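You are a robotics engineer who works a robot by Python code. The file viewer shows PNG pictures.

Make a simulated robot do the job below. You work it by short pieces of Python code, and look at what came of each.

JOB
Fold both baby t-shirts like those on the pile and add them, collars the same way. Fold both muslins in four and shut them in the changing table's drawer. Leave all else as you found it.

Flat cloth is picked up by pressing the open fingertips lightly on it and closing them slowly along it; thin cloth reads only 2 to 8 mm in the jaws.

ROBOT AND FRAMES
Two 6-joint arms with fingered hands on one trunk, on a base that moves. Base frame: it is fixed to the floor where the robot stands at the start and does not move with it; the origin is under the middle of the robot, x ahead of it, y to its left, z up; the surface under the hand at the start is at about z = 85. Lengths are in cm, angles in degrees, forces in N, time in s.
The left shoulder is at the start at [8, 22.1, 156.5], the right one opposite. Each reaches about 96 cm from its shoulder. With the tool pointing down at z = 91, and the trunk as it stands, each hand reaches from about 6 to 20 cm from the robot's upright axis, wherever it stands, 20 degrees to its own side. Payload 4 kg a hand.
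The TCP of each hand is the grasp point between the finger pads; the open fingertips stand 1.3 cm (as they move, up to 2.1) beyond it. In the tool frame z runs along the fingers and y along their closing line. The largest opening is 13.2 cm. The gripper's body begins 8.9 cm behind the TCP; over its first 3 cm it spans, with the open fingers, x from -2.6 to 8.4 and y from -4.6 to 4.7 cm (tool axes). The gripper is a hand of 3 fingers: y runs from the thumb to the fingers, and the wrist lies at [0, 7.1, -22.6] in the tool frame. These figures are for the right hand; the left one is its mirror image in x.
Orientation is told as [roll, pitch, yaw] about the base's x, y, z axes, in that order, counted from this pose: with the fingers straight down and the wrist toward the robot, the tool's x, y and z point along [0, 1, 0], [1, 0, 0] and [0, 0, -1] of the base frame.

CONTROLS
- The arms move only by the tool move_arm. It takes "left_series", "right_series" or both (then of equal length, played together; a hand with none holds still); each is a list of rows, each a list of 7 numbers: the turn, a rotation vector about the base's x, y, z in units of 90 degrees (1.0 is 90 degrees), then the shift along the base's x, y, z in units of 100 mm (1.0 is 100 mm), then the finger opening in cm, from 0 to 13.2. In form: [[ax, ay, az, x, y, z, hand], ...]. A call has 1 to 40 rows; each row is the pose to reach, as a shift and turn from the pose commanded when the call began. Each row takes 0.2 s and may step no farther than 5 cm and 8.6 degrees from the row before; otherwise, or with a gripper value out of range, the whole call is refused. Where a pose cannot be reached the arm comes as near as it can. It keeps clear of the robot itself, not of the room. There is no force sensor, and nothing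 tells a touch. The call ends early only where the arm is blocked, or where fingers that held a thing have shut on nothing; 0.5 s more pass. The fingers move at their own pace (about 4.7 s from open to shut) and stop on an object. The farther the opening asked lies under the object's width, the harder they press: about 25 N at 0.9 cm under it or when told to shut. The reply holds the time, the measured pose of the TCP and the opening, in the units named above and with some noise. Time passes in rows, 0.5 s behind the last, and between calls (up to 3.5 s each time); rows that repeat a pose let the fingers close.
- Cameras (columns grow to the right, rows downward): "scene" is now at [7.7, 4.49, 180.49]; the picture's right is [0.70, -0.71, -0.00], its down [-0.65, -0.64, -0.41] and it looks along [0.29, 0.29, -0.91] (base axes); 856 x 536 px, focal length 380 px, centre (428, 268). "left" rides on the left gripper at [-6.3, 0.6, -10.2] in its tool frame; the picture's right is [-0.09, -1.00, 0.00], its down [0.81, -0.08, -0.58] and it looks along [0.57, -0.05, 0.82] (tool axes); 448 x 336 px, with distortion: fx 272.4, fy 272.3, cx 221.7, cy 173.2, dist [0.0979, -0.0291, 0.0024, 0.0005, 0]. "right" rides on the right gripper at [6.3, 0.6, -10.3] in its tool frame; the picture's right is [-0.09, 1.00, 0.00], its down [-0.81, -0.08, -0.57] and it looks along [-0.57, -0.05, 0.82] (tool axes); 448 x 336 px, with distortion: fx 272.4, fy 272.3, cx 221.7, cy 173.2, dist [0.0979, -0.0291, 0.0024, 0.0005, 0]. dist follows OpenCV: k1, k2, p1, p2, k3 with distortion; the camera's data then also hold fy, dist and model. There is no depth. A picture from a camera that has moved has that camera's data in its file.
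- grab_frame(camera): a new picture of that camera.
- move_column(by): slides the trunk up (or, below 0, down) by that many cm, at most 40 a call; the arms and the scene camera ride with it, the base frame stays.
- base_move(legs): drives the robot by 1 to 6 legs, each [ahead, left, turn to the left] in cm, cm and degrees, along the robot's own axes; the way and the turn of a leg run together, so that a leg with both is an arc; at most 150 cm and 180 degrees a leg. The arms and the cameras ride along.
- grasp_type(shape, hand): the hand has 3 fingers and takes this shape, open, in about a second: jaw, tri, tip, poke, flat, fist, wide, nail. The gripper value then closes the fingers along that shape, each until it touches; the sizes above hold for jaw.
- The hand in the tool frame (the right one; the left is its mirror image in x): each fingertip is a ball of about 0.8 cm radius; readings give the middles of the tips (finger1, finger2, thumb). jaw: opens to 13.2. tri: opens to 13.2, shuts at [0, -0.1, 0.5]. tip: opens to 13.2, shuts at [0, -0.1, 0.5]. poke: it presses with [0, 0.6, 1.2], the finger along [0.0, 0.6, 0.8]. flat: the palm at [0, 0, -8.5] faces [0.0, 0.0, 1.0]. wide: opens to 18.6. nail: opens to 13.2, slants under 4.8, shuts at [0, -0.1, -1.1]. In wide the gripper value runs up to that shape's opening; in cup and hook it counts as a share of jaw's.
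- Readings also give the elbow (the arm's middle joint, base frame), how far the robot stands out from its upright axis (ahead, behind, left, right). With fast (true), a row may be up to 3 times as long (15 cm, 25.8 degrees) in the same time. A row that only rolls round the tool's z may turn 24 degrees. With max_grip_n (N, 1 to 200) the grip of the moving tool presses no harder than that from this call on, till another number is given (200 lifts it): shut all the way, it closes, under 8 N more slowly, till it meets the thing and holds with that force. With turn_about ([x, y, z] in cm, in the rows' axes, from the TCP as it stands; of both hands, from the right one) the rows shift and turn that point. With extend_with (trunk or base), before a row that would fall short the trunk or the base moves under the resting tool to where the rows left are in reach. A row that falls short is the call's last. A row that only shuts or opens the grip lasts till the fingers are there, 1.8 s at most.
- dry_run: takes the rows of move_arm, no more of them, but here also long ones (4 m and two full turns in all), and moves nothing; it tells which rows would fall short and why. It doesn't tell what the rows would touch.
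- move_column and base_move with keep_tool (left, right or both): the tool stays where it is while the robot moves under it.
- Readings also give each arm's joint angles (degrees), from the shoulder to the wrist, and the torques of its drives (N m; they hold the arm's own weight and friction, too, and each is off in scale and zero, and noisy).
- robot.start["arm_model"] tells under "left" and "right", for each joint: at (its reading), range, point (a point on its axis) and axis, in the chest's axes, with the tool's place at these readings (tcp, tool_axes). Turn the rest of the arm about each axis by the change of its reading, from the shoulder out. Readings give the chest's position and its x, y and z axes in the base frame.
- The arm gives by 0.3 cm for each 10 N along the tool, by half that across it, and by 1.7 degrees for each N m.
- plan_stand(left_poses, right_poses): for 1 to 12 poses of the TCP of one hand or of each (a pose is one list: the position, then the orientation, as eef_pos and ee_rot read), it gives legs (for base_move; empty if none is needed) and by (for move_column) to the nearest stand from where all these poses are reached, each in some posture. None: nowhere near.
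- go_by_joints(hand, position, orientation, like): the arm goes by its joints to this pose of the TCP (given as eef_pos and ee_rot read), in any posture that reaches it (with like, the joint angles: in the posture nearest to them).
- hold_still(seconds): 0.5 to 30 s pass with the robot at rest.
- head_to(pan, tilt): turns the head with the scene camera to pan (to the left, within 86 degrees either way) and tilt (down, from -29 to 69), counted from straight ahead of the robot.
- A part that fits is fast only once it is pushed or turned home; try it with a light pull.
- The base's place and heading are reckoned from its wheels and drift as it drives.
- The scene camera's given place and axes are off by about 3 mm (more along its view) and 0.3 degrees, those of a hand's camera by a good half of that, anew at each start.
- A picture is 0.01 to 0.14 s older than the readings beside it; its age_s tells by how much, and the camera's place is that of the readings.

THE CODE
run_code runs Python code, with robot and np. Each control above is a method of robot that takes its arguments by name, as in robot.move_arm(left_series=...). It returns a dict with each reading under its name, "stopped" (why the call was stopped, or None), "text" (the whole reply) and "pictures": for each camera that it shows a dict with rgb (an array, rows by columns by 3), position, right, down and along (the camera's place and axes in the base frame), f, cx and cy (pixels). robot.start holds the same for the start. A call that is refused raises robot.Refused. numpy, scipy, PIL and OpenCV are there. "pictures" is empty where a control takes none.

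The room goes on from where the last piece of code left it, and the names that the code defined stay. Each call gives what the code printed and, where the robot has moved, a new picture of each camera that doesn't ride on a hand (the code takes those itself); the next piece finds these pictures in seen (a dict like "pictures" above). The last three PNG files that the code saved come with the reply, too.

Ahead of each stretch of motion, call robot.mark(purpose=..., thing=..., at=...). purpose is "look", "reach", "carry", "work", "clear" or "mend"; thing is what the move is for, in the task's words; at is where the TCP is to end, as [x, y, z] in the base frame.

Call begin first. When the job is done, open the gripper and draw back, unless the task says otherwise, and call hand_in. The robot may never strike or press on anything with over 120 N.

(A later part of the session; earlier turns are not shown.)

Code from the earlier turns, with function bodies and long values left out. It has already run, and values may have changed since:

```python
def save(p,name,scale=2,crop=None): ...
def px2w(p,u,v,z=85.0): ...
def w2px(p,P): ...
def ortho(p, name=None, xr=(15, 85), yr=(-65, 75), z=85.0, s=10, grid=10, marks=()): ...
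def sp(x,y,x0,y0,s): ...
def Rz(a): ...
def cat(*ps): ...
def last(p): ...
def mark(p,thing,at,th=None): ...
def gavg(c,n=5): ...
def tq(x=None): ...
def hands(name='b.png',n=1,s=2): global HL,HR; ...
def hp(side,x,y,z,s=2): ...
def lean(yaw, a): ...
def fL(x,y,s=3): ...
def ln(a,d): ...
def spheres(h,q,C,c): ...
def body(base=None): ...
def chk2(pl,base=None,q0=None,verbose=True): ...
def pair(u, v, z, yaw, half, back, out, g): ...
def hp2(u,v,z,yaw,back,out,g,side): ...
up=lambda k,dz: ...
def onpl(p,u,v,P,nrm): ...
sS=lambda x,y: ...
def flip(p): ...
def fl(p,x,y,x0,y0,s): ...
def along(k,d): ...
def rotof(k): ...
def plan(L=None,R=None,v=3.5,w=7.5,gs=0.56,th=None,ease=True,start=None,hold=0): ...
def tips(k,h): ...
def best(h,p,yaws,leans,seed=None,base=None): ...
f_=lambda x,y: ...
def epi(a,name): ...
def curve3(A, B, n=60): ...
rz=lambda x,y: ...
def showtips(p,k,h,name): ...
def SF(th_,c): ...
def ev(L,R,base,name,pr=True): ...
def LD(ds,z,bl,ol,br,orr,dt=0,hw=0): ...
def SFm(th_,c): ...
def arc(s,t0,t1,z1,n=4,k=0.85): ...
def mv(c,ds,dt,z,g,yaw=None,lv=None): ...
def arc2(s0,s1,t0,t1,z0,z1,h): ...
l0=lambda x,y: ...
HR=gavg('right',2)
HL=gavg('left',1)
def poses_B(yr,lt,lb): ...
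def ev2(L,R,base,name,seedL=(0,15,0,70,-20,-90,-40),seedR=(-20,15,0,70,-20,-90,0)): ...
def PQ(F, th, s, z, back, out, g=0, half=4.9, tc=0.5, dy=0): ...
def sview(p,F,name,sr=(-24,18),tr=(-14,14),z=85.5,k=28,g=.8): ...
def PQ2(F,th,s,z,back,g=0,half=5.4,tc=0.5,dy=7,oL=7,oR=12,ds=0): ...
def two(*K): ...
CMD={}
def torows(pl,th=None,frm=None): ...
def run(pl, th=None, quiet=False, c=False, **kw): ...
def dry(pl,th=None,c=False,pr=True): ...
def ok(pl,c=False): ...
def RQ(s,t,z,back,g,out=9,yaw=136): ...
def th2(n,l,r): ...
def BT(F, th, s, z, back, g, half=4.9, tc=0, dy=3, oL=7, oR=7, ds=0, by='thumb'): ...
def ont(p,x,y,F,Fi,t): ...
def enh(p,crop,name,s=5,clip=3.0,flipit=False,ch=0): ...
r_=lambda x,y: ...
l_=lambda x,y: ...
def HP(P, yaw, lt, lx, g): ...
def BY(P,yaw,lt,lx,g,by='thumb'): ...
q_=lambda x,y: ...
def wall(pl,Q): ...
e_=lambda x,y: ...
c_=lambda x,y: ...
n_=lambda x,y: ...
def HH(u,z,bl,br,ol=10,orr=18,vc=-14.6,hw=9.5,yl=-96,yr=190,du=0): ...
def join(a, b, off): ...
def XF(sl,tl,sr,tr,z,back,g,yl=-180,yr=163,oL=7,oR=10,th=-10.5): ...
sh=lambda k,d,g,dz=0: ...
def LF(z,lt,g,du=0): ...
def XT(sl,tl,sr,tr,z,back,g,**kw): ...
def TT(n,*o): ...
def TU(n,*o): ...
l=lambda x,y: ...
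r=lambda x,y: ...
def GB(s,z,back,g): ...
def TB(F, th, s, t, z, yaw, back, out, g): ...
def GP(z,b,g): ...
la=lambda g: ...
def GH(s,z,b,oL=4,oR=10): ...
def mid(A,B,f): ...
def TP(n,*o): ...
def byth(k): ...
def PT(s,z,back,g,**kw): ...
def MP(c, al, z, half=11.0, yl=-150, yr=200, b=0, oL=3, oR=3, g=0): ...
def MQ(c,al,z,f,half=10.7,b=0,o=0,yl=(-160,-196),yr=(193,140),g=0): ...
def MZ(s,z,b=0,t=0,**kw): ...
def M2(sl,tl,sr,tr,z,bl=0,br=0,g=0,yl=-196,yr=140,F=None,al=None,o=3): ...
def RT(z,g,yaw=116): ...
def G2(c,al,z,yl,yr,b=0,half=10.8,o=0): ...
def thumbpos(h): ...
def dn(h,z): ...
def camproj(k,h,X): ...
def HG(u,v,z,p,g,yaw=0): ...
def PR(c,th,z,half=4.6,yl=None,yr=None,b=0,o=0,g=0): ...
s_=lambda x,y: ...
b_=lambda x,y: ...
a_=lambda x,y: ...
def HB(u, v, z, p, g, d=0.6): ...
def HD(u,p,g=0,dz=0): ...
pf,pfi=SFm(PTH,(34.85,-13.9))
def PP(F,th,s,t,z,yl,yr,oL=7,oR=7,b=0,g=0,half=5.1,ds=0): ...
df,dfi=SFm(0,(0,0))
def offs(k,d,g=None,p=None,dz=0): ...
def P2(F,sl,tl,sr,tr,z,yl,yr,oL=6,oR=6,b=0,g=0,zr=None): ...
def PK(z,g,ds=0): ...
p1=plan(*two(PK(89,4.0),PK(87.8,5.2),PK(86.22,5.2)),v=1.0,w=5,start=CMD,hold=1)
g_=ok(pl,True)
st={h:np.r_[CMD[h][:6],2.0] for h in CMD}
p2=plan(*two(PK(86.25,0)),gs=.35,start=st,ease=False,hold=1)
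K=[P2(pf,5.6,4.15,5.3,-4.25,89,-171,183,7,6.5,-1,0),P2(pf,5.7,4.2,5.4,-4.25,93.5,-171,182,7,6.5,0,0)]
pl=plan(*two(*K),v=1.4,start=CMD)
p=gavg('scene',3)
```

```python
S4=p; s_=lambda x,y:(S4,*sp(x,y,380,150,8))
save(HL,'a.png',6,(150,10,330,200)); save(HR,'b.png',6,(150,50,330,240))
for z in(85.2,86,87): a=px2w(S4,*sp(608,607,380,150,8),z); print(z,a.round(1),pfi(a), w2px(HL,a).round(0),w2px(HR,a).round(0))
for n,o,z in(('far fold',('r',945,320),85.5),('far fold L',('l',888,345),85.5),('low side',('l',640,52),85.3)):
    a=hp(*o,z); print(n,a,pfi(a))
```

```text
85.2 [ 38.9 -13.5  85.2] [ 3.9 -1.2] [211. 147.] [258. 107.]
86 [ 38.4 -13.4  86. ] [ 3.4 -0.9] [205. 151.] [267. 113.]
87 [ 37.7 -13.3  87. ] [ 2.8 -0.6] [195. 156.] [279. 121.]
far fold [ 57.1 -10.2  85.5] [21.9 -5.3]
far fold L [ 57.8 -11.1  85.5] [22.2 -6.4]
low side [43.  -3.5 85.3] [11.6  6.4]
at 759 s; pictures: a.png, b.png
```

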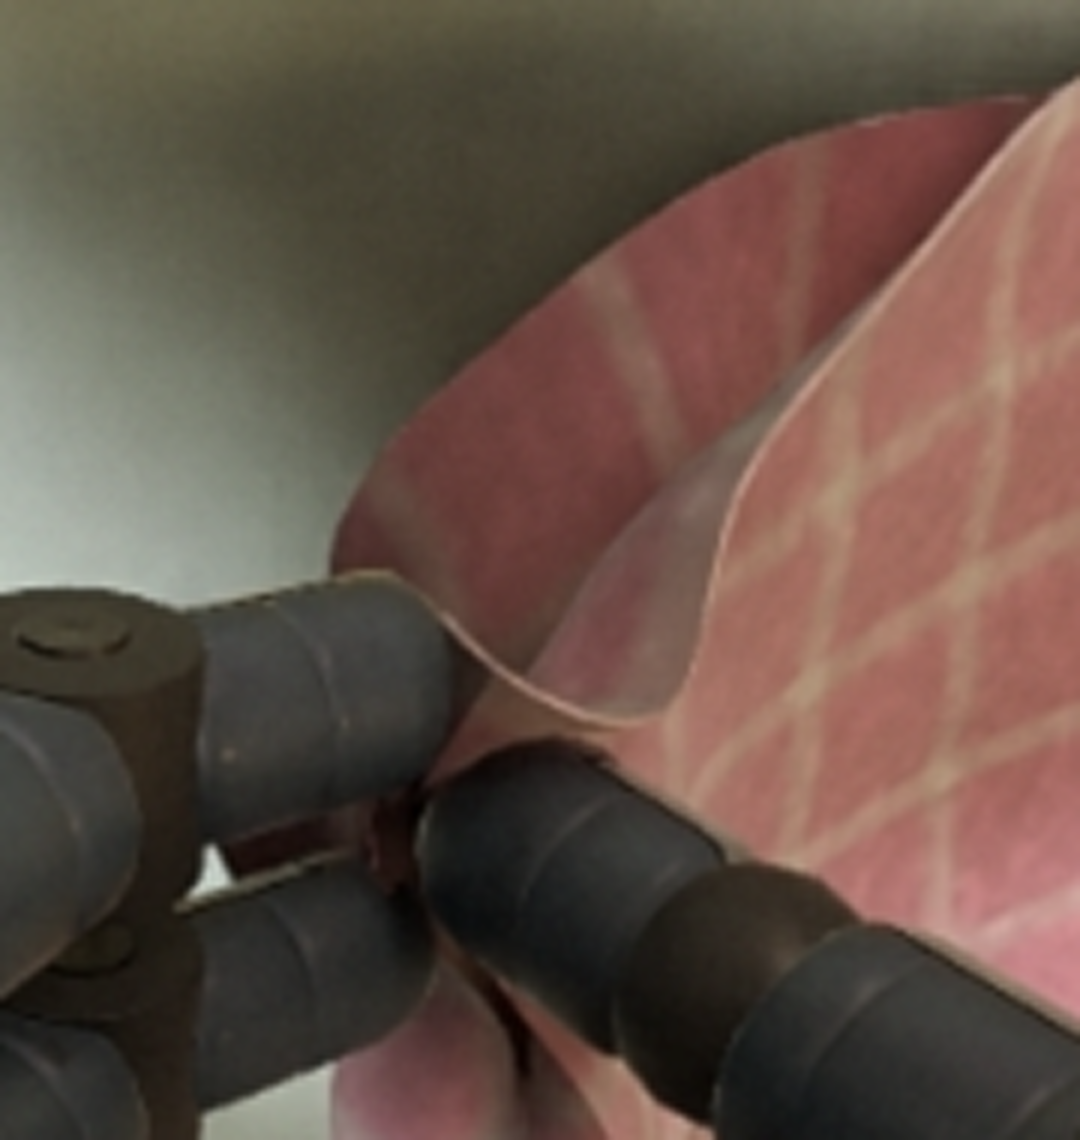

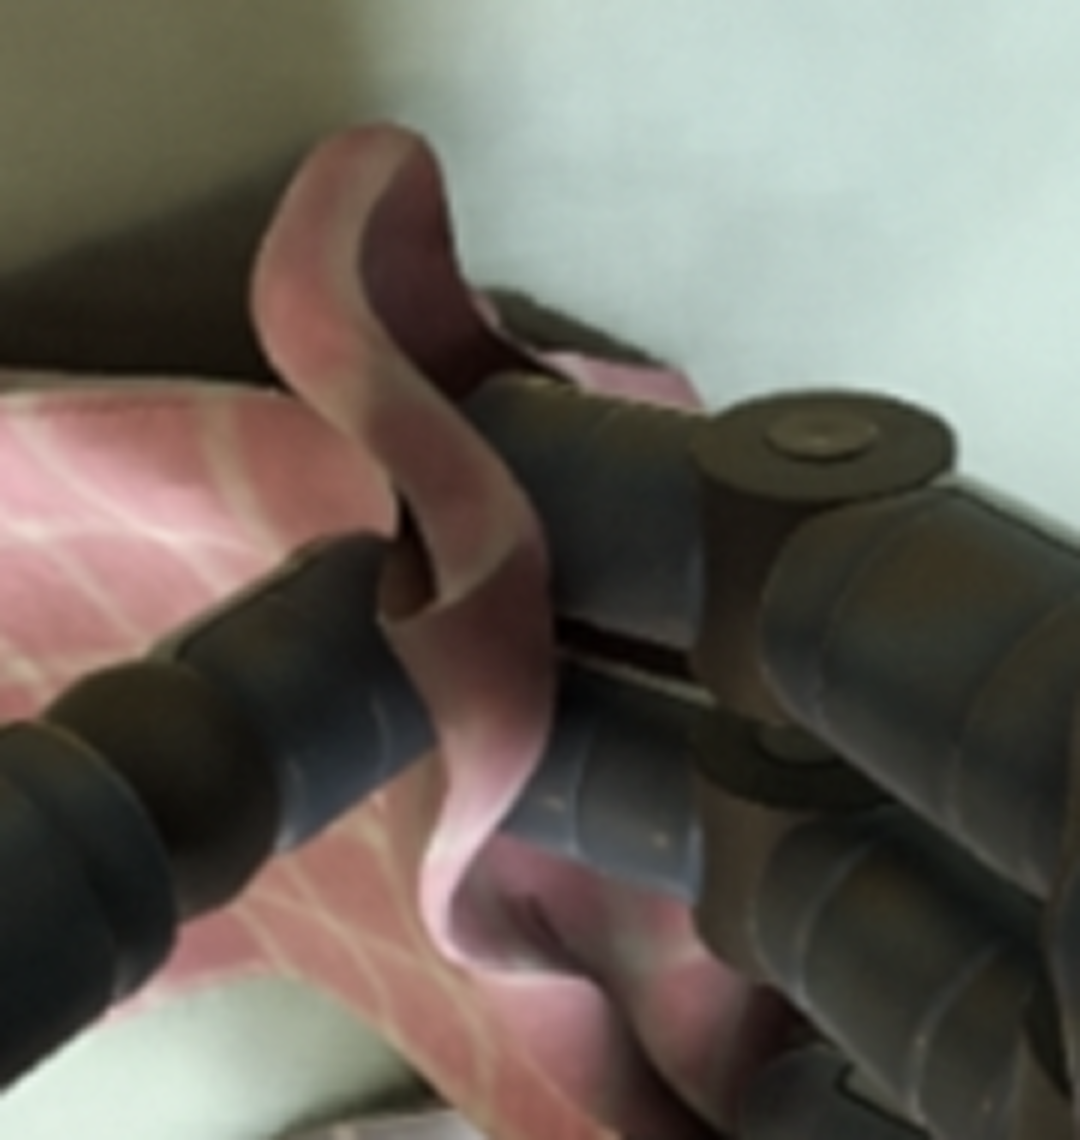

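```python
def PM(ds,dt,z,yr=180,yl=-171): return P2(pf,5.7+ds,4.2+dt,5.4+ds,-4.25+dt,z,yl,yr,7,6.5,0,0)
K=[PM(.4,-1.5,92.6,181),PM(.8,-3,91,179.5),PM(1,-4,89,178.5,-172)]
pl=plan(*two(*K),v=1.0,start=CMD); Q=chk2(pl); g_=ok(pl,True); print(g_)
if g_:
    mark('mend','pink muslin',K[-1][0]); x=run(pl,c=True); hands('h.png',2)
    p=gavg('scene',3); save(p,'s.png',8,(390,150,530,260))
```

```text
left 8 rows; bad [] err 0.0 min [ -25.   29.   54.  -20.  -64. -143.] max [ -24.   35.   72.  -17.  -53. -138.] step 3.0
right 8 rows; bad [] err 0.0 min [ -10.   28.   61.   -1.  -61. -169.] max [  -7.   31.   73.   -1.  -52. -168.] step 2.0
  gap (np.float64(-2.0), 5, 'wrist', 'wrist') rightmost (np.float64(-34.9), 7, 'elbow') lowest (np.float64(96.6), 7, 'palm')
every row is in reach
True
t 760.9 stopped: None chest [-27.2  -6.7 144.2]
  left [  40.93  -11.09   89.04 -171.79   -0.9     6.94] w 0.29 q [-25.6, 34.5, 0.0, 55.6, -19.9, -53.8, -137.5]
  right [ 43.94 -18.98  88.99 178.39  -0.08  -6.6 ] w 0.79 q [-7.0, 30.1, 0.0, 62.8, -1.0, -52.4, -168.3]
at 761 s; pictures: scene, h.png, s.png
```

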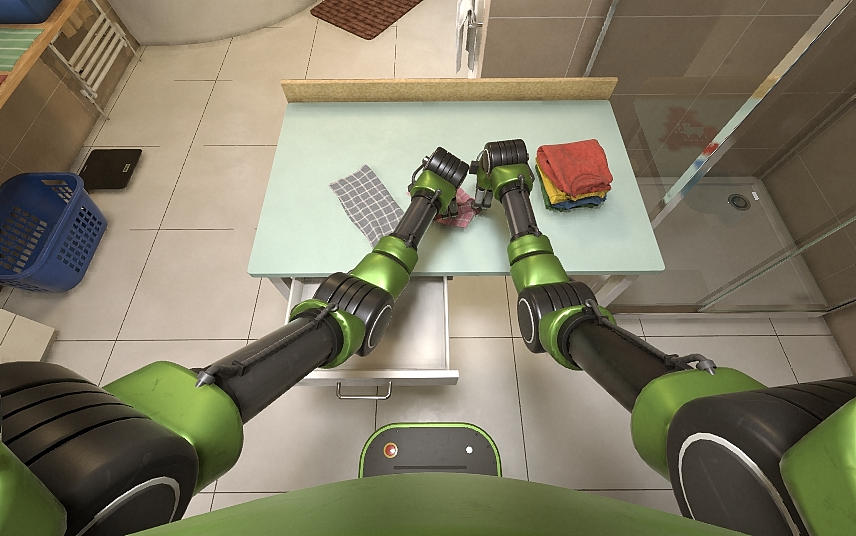

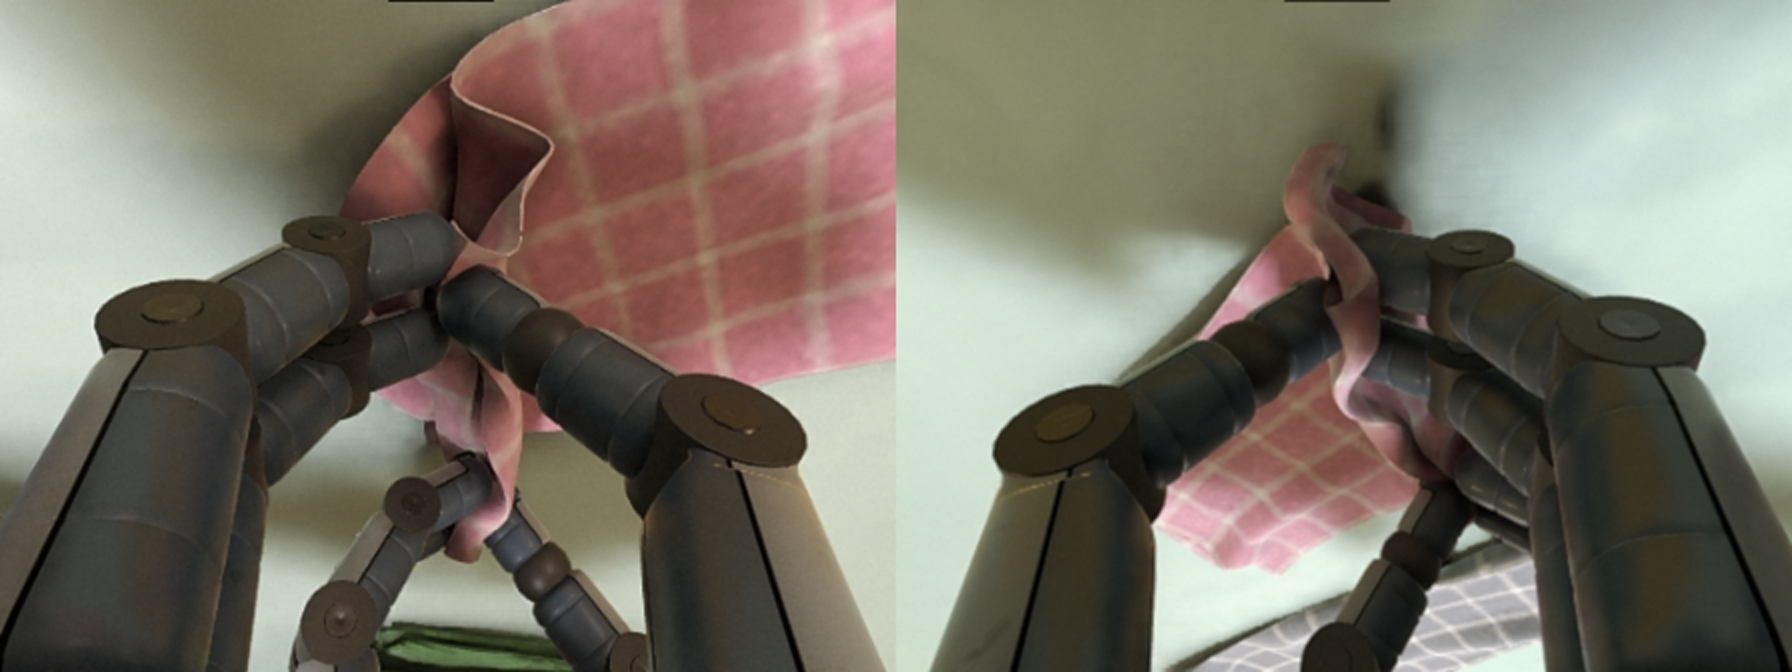

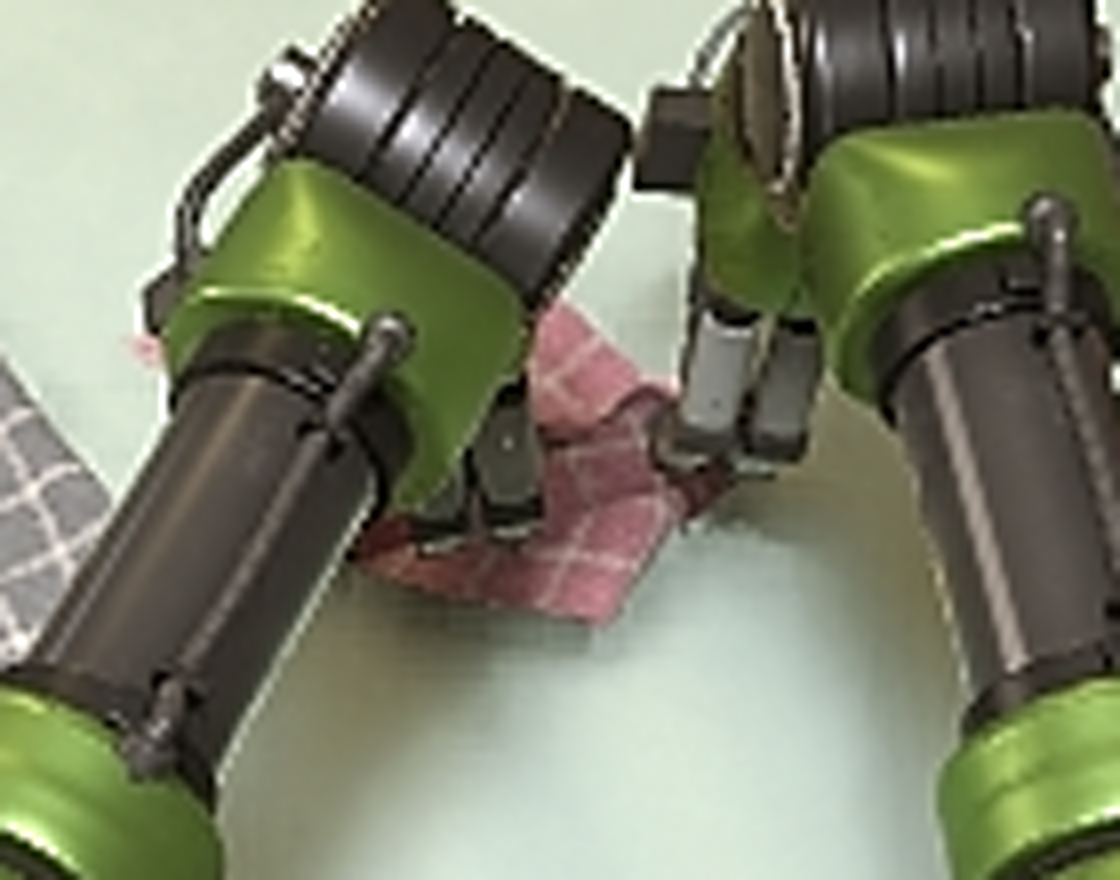

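```python
Ld,Rd=P2(pf,4.7,.5,4.4,-7.95,86.65,-170,179.5,4,12,0,0)
Lm,Rm=P2(pf,5.4,.35,5.1,-8.1,87.6,-171,179,5.5,9.5,0,0)
p1=plan([Lm,Ld],[Rm,Rd],v=.9,w=3,start=CMD)
Pt=tips(Ld,'left')[2]; print(Pt,pfi(Pt))
KL=[BY([Pt[0]-.15,Pt[1],86.2],-168,0,-3,1.2),BY([Pt[0]-.15,Pt[1],86.15],-166,0,-3,4.0)]
print(np.round(KL,1),np.round(Ld,1))
p2=plan(KL,[Rd,Rd],v=.6,gs=.4,start=last(p1),ease=False)
pl=cat(p1,p2); Q=chk2(pl); g_=ok(pl,True); print(g_)
if g_:
    mark('mend','pink muslin',KL[-1]); x=run(pl,c=True); tq(); hands('h.png',2)
    p=gavg('scene',3); save(p,'s.png',8,(390,150,530,260))
```

```text
[ 39.8 -11.5  86.3] [5.5 0.3]
[[  38.2  -11.8   86.6 -168.    -0.6    2.9    1.2]
 [  36.9  -12.2   86.5 -166.    -0.7    2.9    4. ]] [  39.   -11.6   86.6 -170.    -0.7    3.9    0. ]
left 16 rows; bad [] err 0.0 min [ -30.   32.   52.  -29.  -58. -137.] max [ -26.   35.   56.  -20.  -53. -126.] step 2.0
right 16 rows; bad [4, 5, 6, 7, 8, 9, 10, 11, 12, 13, 14, 15] err 0.3 min [  -7.   27.   62.   -0.  -52. -172.] max [  -5.   30.   63.    7.  -49. -169.] step 2.0
  gap (np.float64(-1.9), 0, 'wrist', 'wrist') rightmost (np.float64(-36.1), 4, 'elbow') lowest (np.float64(93.8), 4, 'cam')
every row is in reach
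True
t 764.5 stopped: None chest [-27.2  -6.7 144.2]
  left [  36.89  -12.08   86.56 -165.9    -0.71    2.81] w 4.07 q [-30.2, 31.1, 0.0, 57.2, -29.2, -59.0, -126.4]
  right [ 41.95 -19.44  86.71 179.1   -0.18 -11.7 ] w 0.72 q [-4.6, 26.1, 0.0, 64.8, 6.5, -49.9, -172.1]
    left tq [-0.24, 16.81, 0.45, 9.9, -0.4, 0.36, 0.1] tips [[-1.17, 2.79, 0.48], [1.18, 2.88, 0.59], [0.01, -3.01, 0.44]]
    right tq [0.25, 16.55, -0.18, 8.41, 0.02, 0.43, 0.03] tips [[1.17, 0.78, 0.25], [-1.23, 0.66, 0.31], [-0.01, -0.64, 0.1]]
at 765 s; pictures: scene, h.png, s.png
```

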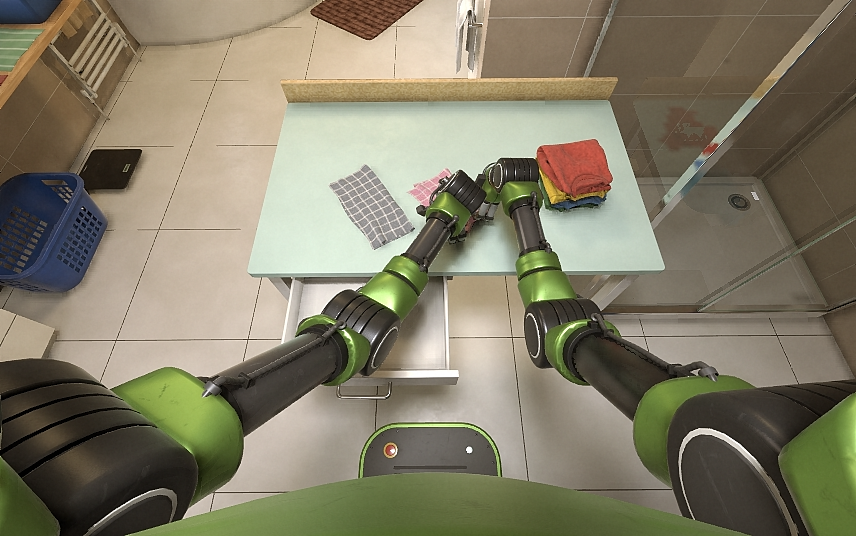

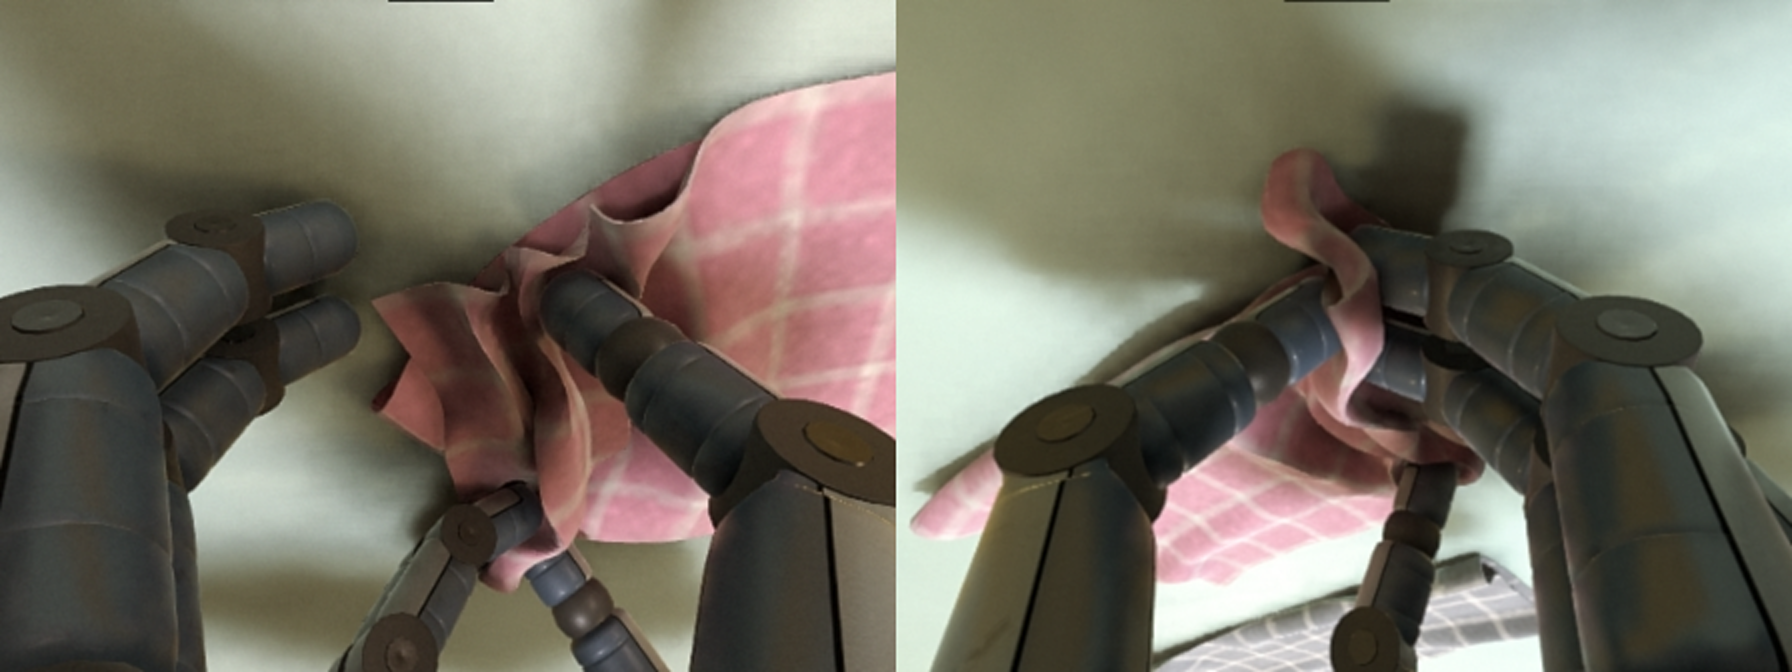

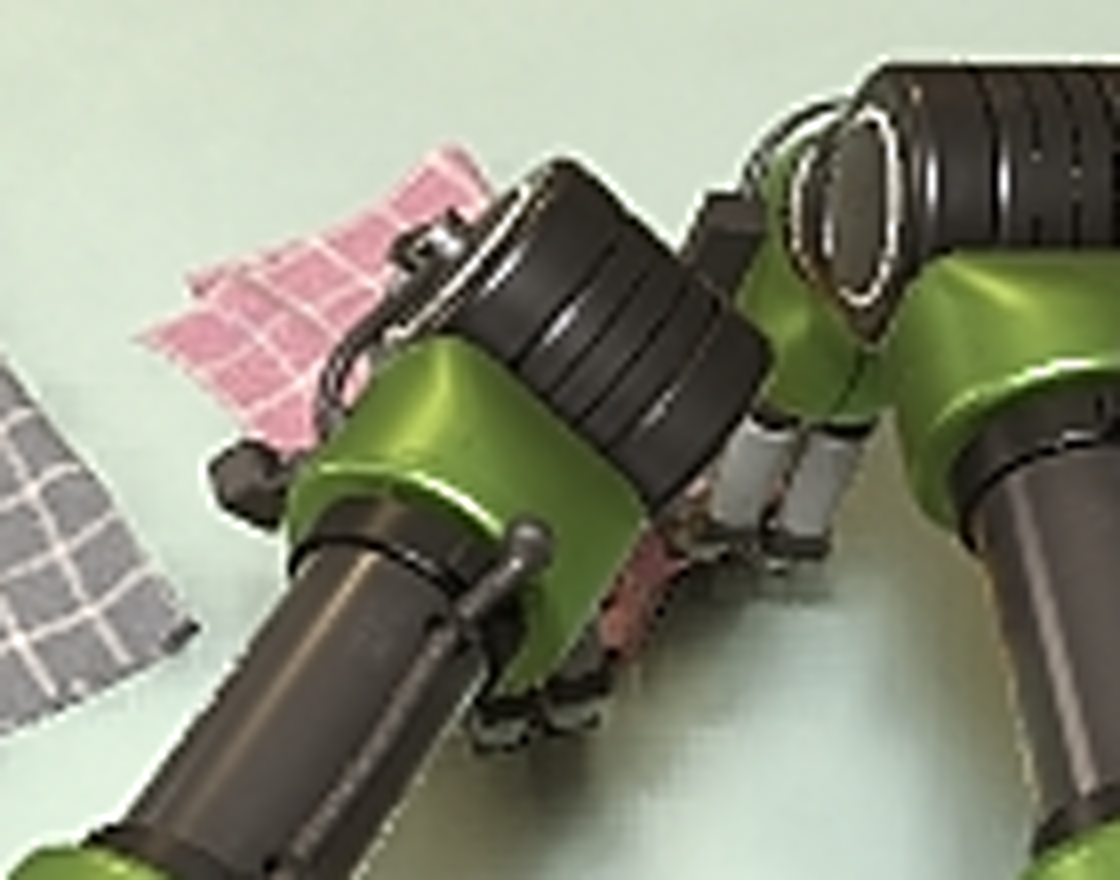

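```python
c=CMD['left']; KL=[[c[0],c[1],89.5,-166,-.7,3,4.3],[c[0]-1.5,c[1]+5,93,-166,-2,10,4.3]]
pl=plan(KL,None,v=1.8,start=CMD); Q=chk2(pl); g_=ok(pl,True)
if g_:
    mark('mend','pink muslin',KL[-1]); x=run(pl,c=True); hands('h.png',3)
    p=gavg('scene',5); S4=p; save(p,'s.png',10,(400,150,520,250)); save(HL,'a.png',4,(130,60,448,300))
```

```text
left 7 rows; bad [] err 0.0 min [ -30.   22.   58.  -28.  -67. -138.] max [ -23.   31.   82.  -17.  -60. -127.] step 6.0
  gap (np.float64(-1.4), 0, 'wrist', 'wrist') rightmost (np.float64(-36.1), 6, 'elbow') lowest (np.float64(94.1), 6, 'cam')
every row is in reach
t 766.5 stopped: None chest [-27.2  -6.6 144.2]
  left [  35.32   -7.09   92.98 -165.86   -1.98    9.92] w 4.25 q [-23.8, 21.6, 0.0, 82.6, -17.7, -67.3, -137.4]
  right [ 41.96 -19.42  86.71 179.1   -0.18 -11.7 ] w 0.72 q [-4.6, 26.2, 0.0, 64.8, 6.5, -49.8, -172.1]
at 766 s; pictures: scene, h.png, s.png, a.png
```

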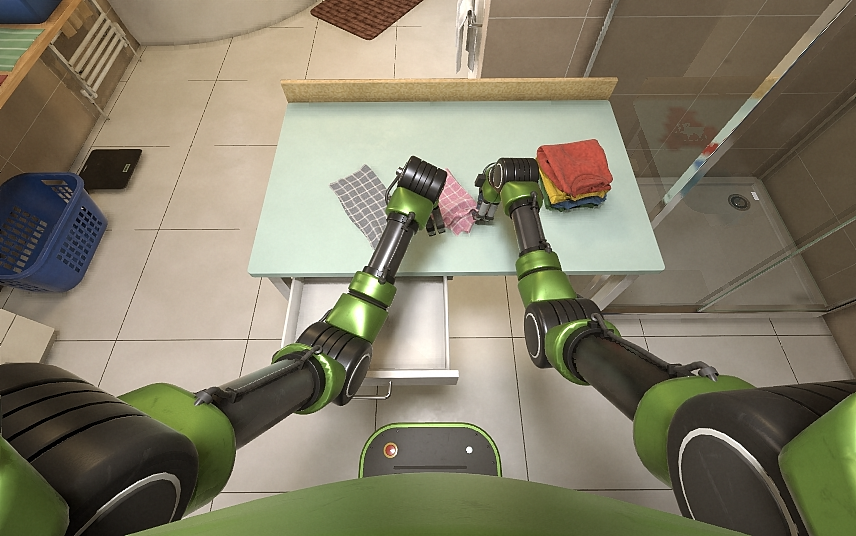

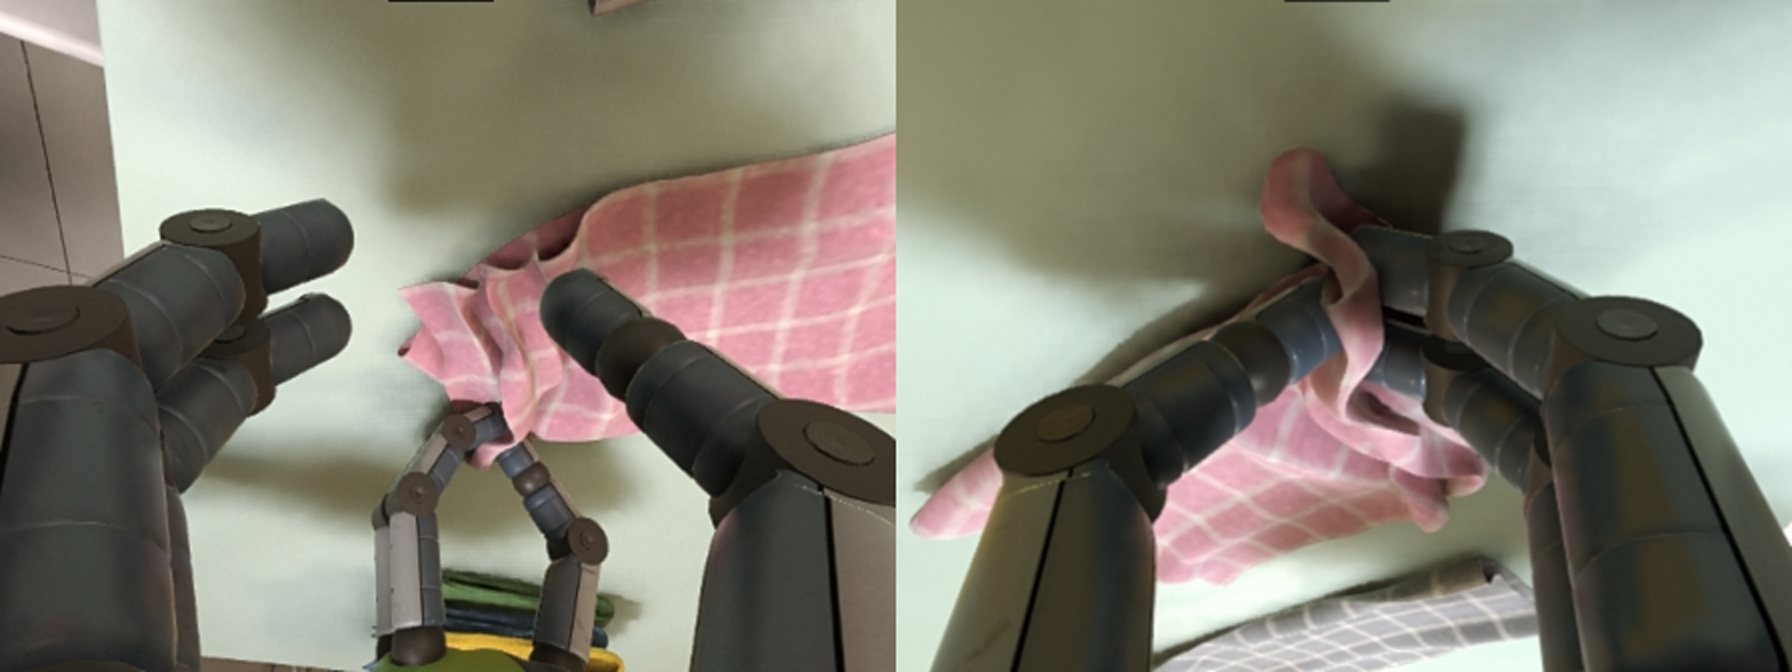

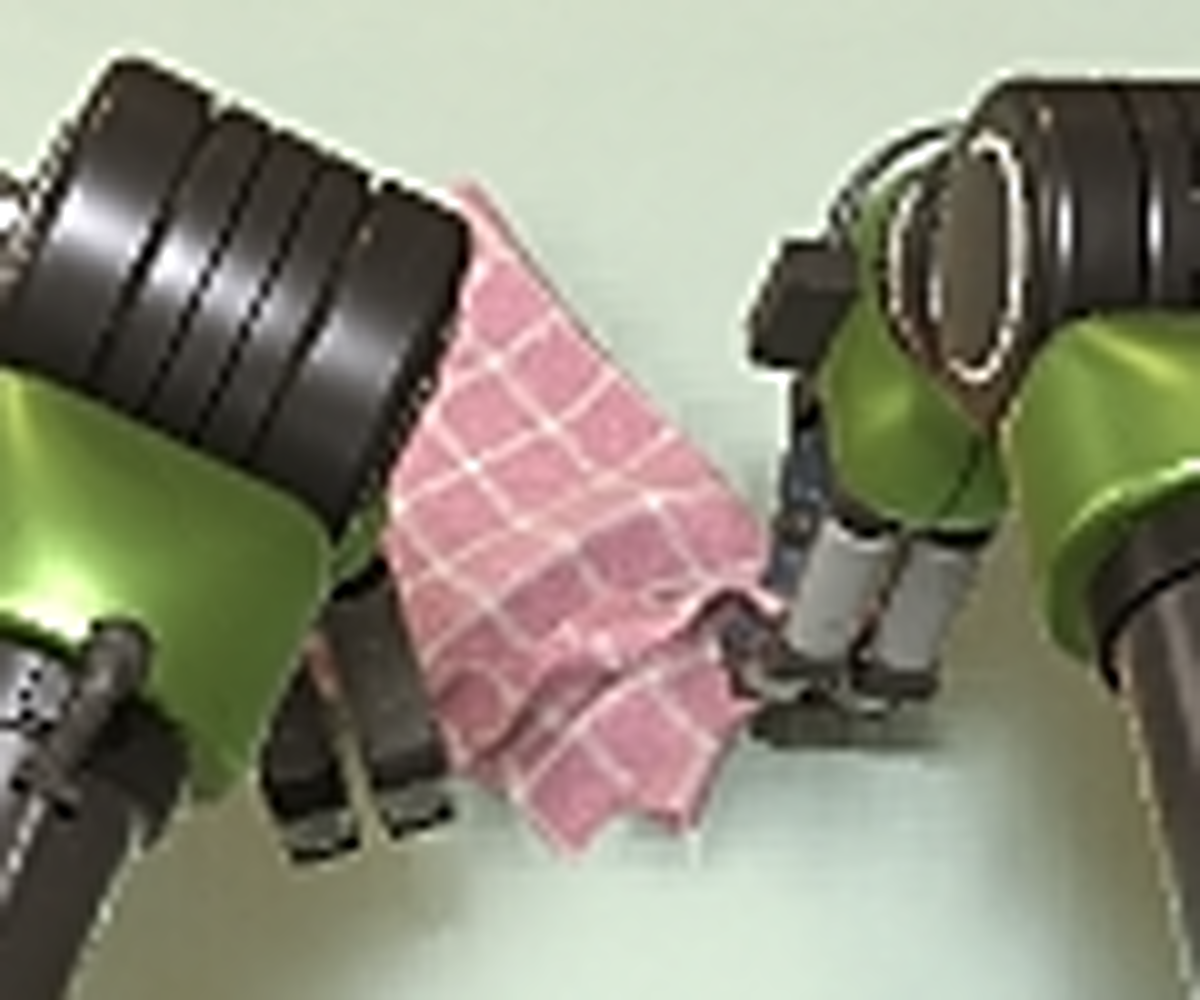

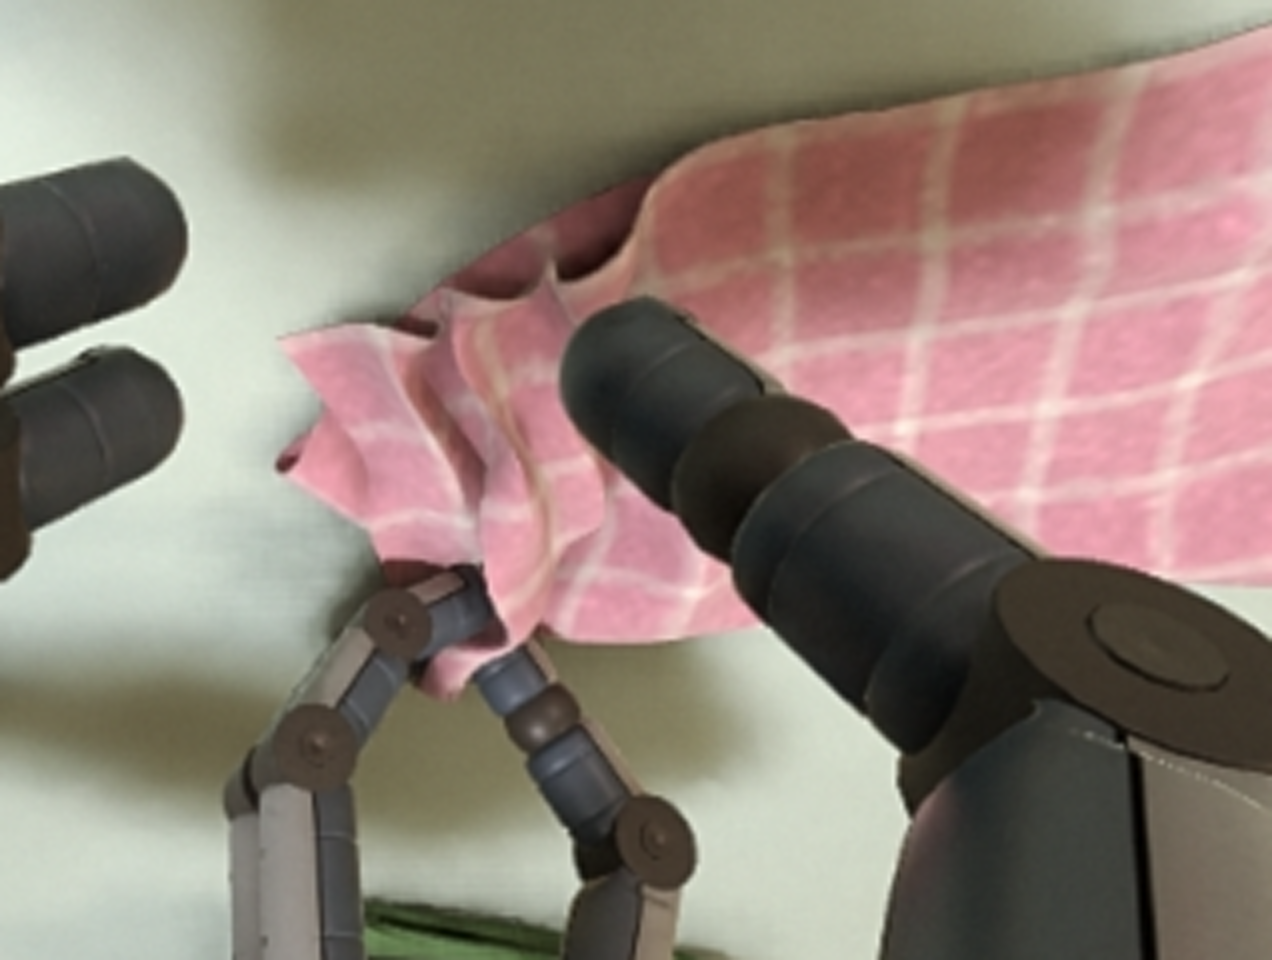

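```python
c=CMD['right']; KR=[[40,-19.3,87.3,177,0,-10,0],[36,-19,87.5,172,0,-8,0],[31.5,-18.6,87.0,166,0,-7,0]]
c=CMD['left']; KL=[[35.5,-5,94,-168,-2,10,4.5],[36,-1,95,-170,-2,9,4.8],[37,4,96,-172,-2,8,5]]
pl=plan(KL,KR,v=1.4,w=4,start=CMD); Q=chk2(pl); g_=ok(pl,True)
if g_:
    mark('mend','pink muslin',KR[-1]); x=run(pl,c=True); hands('h.png',3)
    p=gavg('scene',5); S4=p; ortho(p,'o.png',(20,62),(-30,15),85.3,22,5)
```

```text
left 10 rows; bad [] err 0.0 min [ -23.   20.   83.  -16.  -69. -158.] max [ -11.   22.   90.   -6.  -67. -139.] step 3.0
right 10 rows; bad [] err 0.0 min [ -11.   11.   65.  -12.  -62. -171.] max [  -5.   26.   88.    6.  -50. -150.] step 4.0
  gap (np.float64(6.5), 0, 'box', 'wrist') rightmost (np.float64(-36.0), 0, 'elbow') lowest (np.float64(94.2), 0, 'cam')
every row is in reach
t 768.8 stopped: None chest [-27.3  -6.6 144.2]
  left [  37.      4.09   95.97 -171.88   -2.27    8.06] w 4.97 q [-11.2, 19.5, 0.0, 90.6, -6.8, -68.7, -157.9]
  right [ 31.54 -18.56  87.03 165.91  -0.2   -6.96] w 0.68 q [-11.2, 10.2, 0.0, 89.0, -12.3, -62.0, -149.7]
at 769 s; pictures: scene, h.png, o.png
```

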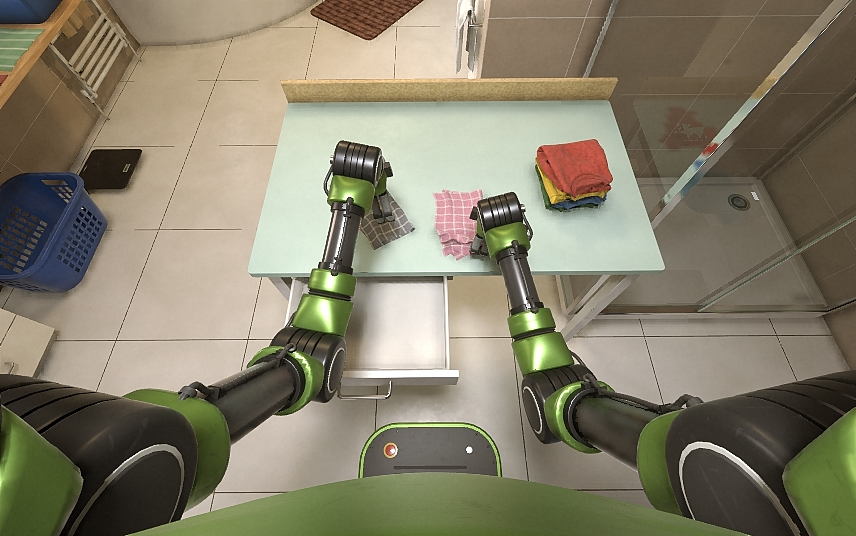

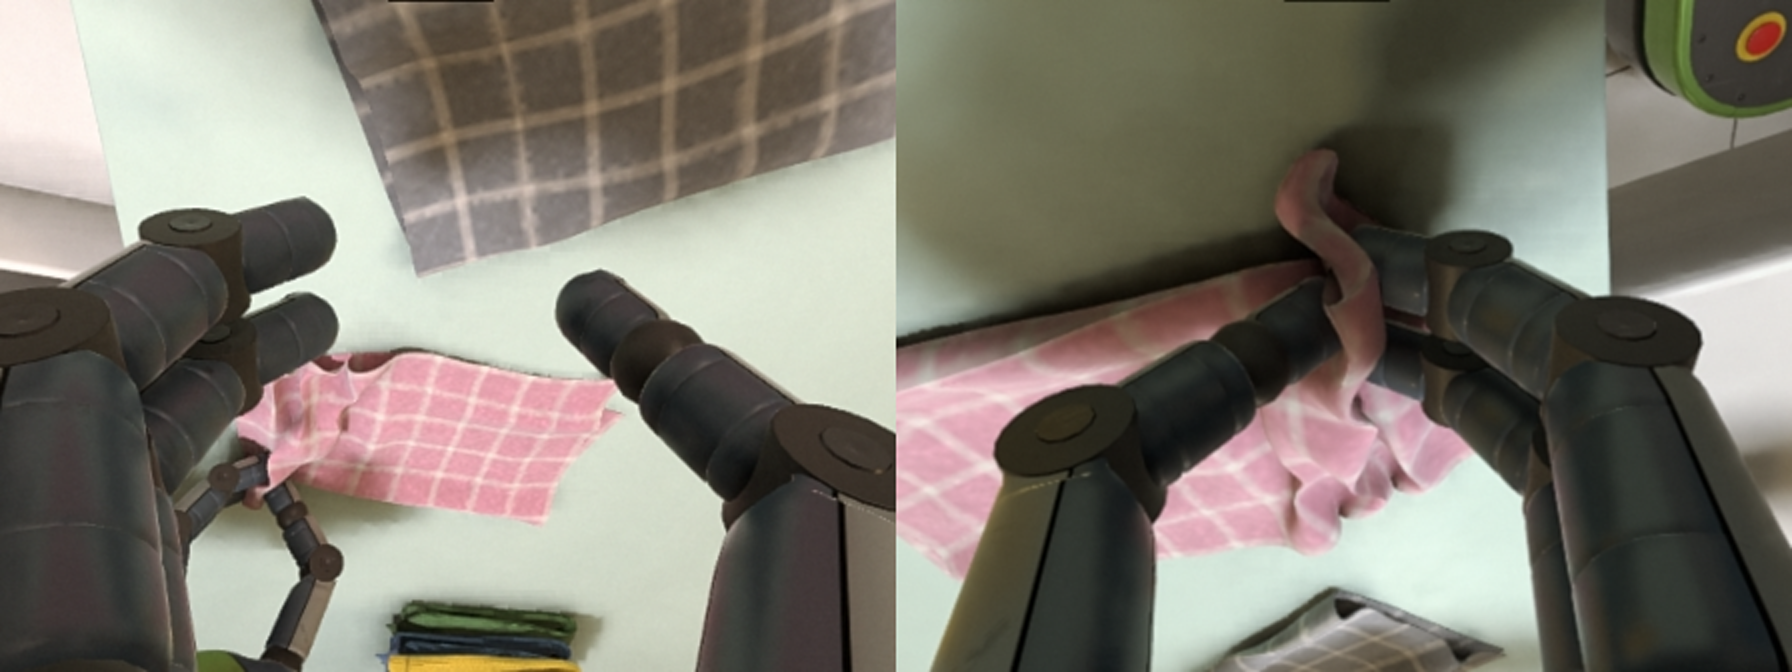

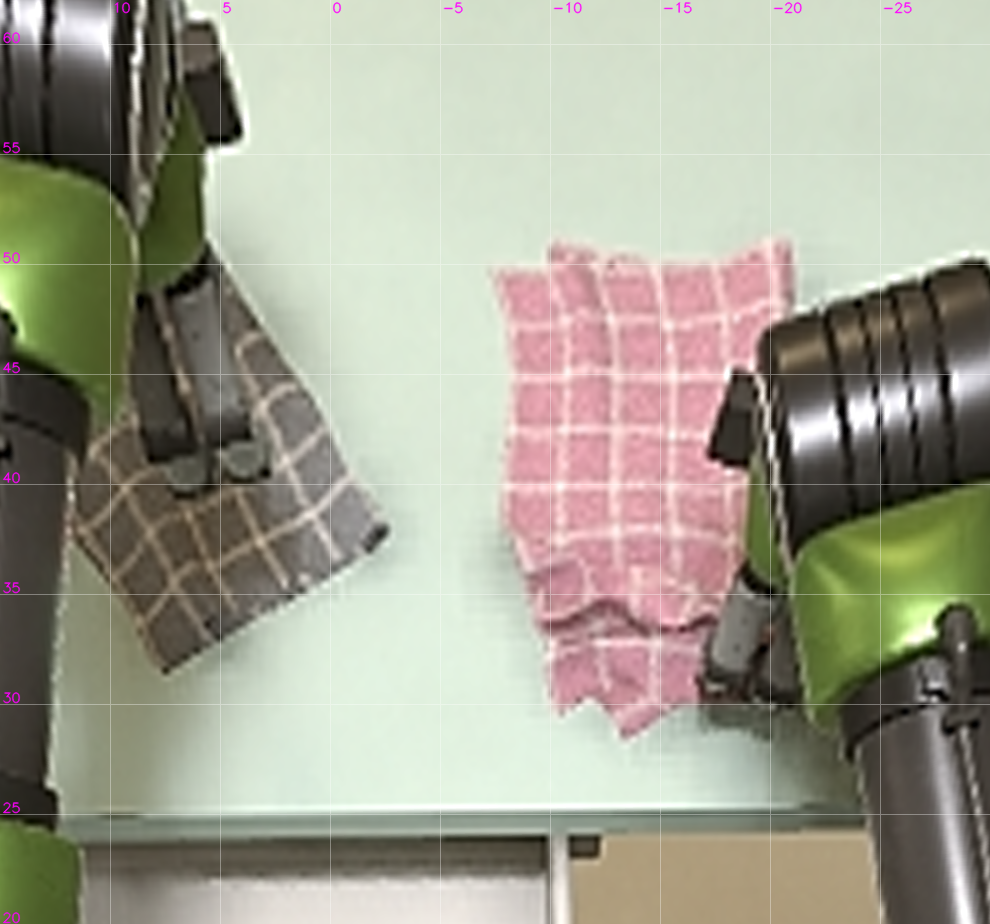

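```python
c=CMD['right']; Pt=thumbpos('right'); print(Pt)
KR=[[c[0],c[1],86.5,166,0,-5,0],BY([Pt[0],Pt[1],86.05],167,0,3,1.3),BY([Pt[0],Pt[1],86.05],168,0,3,4.6)]
p1=plan(None,KR,v=.6,gs=.45,start=CMD,ease=False); e=last(p1)['right']; print(e.round(1))
A=P2(df,46.5,-10.8,46.5,-19.4,91,-181,177,6.5,6.5,0,5.4)
p2=plan(None,[[e[0],e[1],89.5,168,0,-4,4.8],[37,-19.5,92.5,172,0,-6,5.2],A[1]],v=2.6,start=last(p1))
pR=cat(p1,p2); pL=plan([[42,-3,95,-177,-1,7,5.3],A[0]],None,v=2.2,start=CMD)
pl=join(pR,pL,len(pR['right'])-len(pL['left'])); Q=chk2(pl); g_=ok(pl,True)
B=P2(df,47.5,-11.2,47.5,-19.4,86.25,-181,177,7,7,0,5.4); ev2([B[0]],[B[1]],(0,0,0,0),'low',Q['left'][-1],Q['right'][-1])
if g_:
    mark('mend','pink muslin',A[1]); x=run(pl,c=True); hands('h.png',3)
    save(HL,'a.png',5,(150,20,400,260)); save(HR,'b.png',5,(40,20,290,260))
```

```text
[ 32.15893183 -18.69537755  86.91516786]
[ 29.1 -18.1  86.4 168.   -0.6  -2.9   4.6]
left 22 rows; bad [] err 0.0 min [ -22.   20.   33.  -12.  -69. -158.] max [ -11.   48.   90.   -6.  -43. -151.] step 9.0
right 22 rows; bad [] err 0.0 min [ -15.    7.   56.  -17.  -68. -167.] max [  -7.   36.   96.   -2.  -52. -149.] step 8.0
  gap (np.float64(-1.6), 21, 'wrist', 'wrist') rightmost (np.float64(-35.5), 13, 'elbow') lowest (np.float64(94.1), 0, 'palm')
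every row is in reach
low errL [2.0] errR [0.0]
    gap [(-0.5, 'wri', 'wri')]
    j6 [-23.] [-40.] j7 [-145.] [-167.]
t 773.8 stopped: None chest [-27.1  -6.7 144.2]
  left [  46.52  -10.8    90.95 -180.81   -0.01    6.5 ] w 5.29 q [-22.3, 46.6, 0.0, 37.0, -12.4, -44.3, -150.8]
  right [ 46.5  -19.4   91.01 176.9   -0.34  -6.29] w 5.36 q [-6.6, 34.7, 0.0, 58.6, -2.2, -52.7, -167.0]
at 774 s; pictures: scene, h.png, a.png, b.png
```

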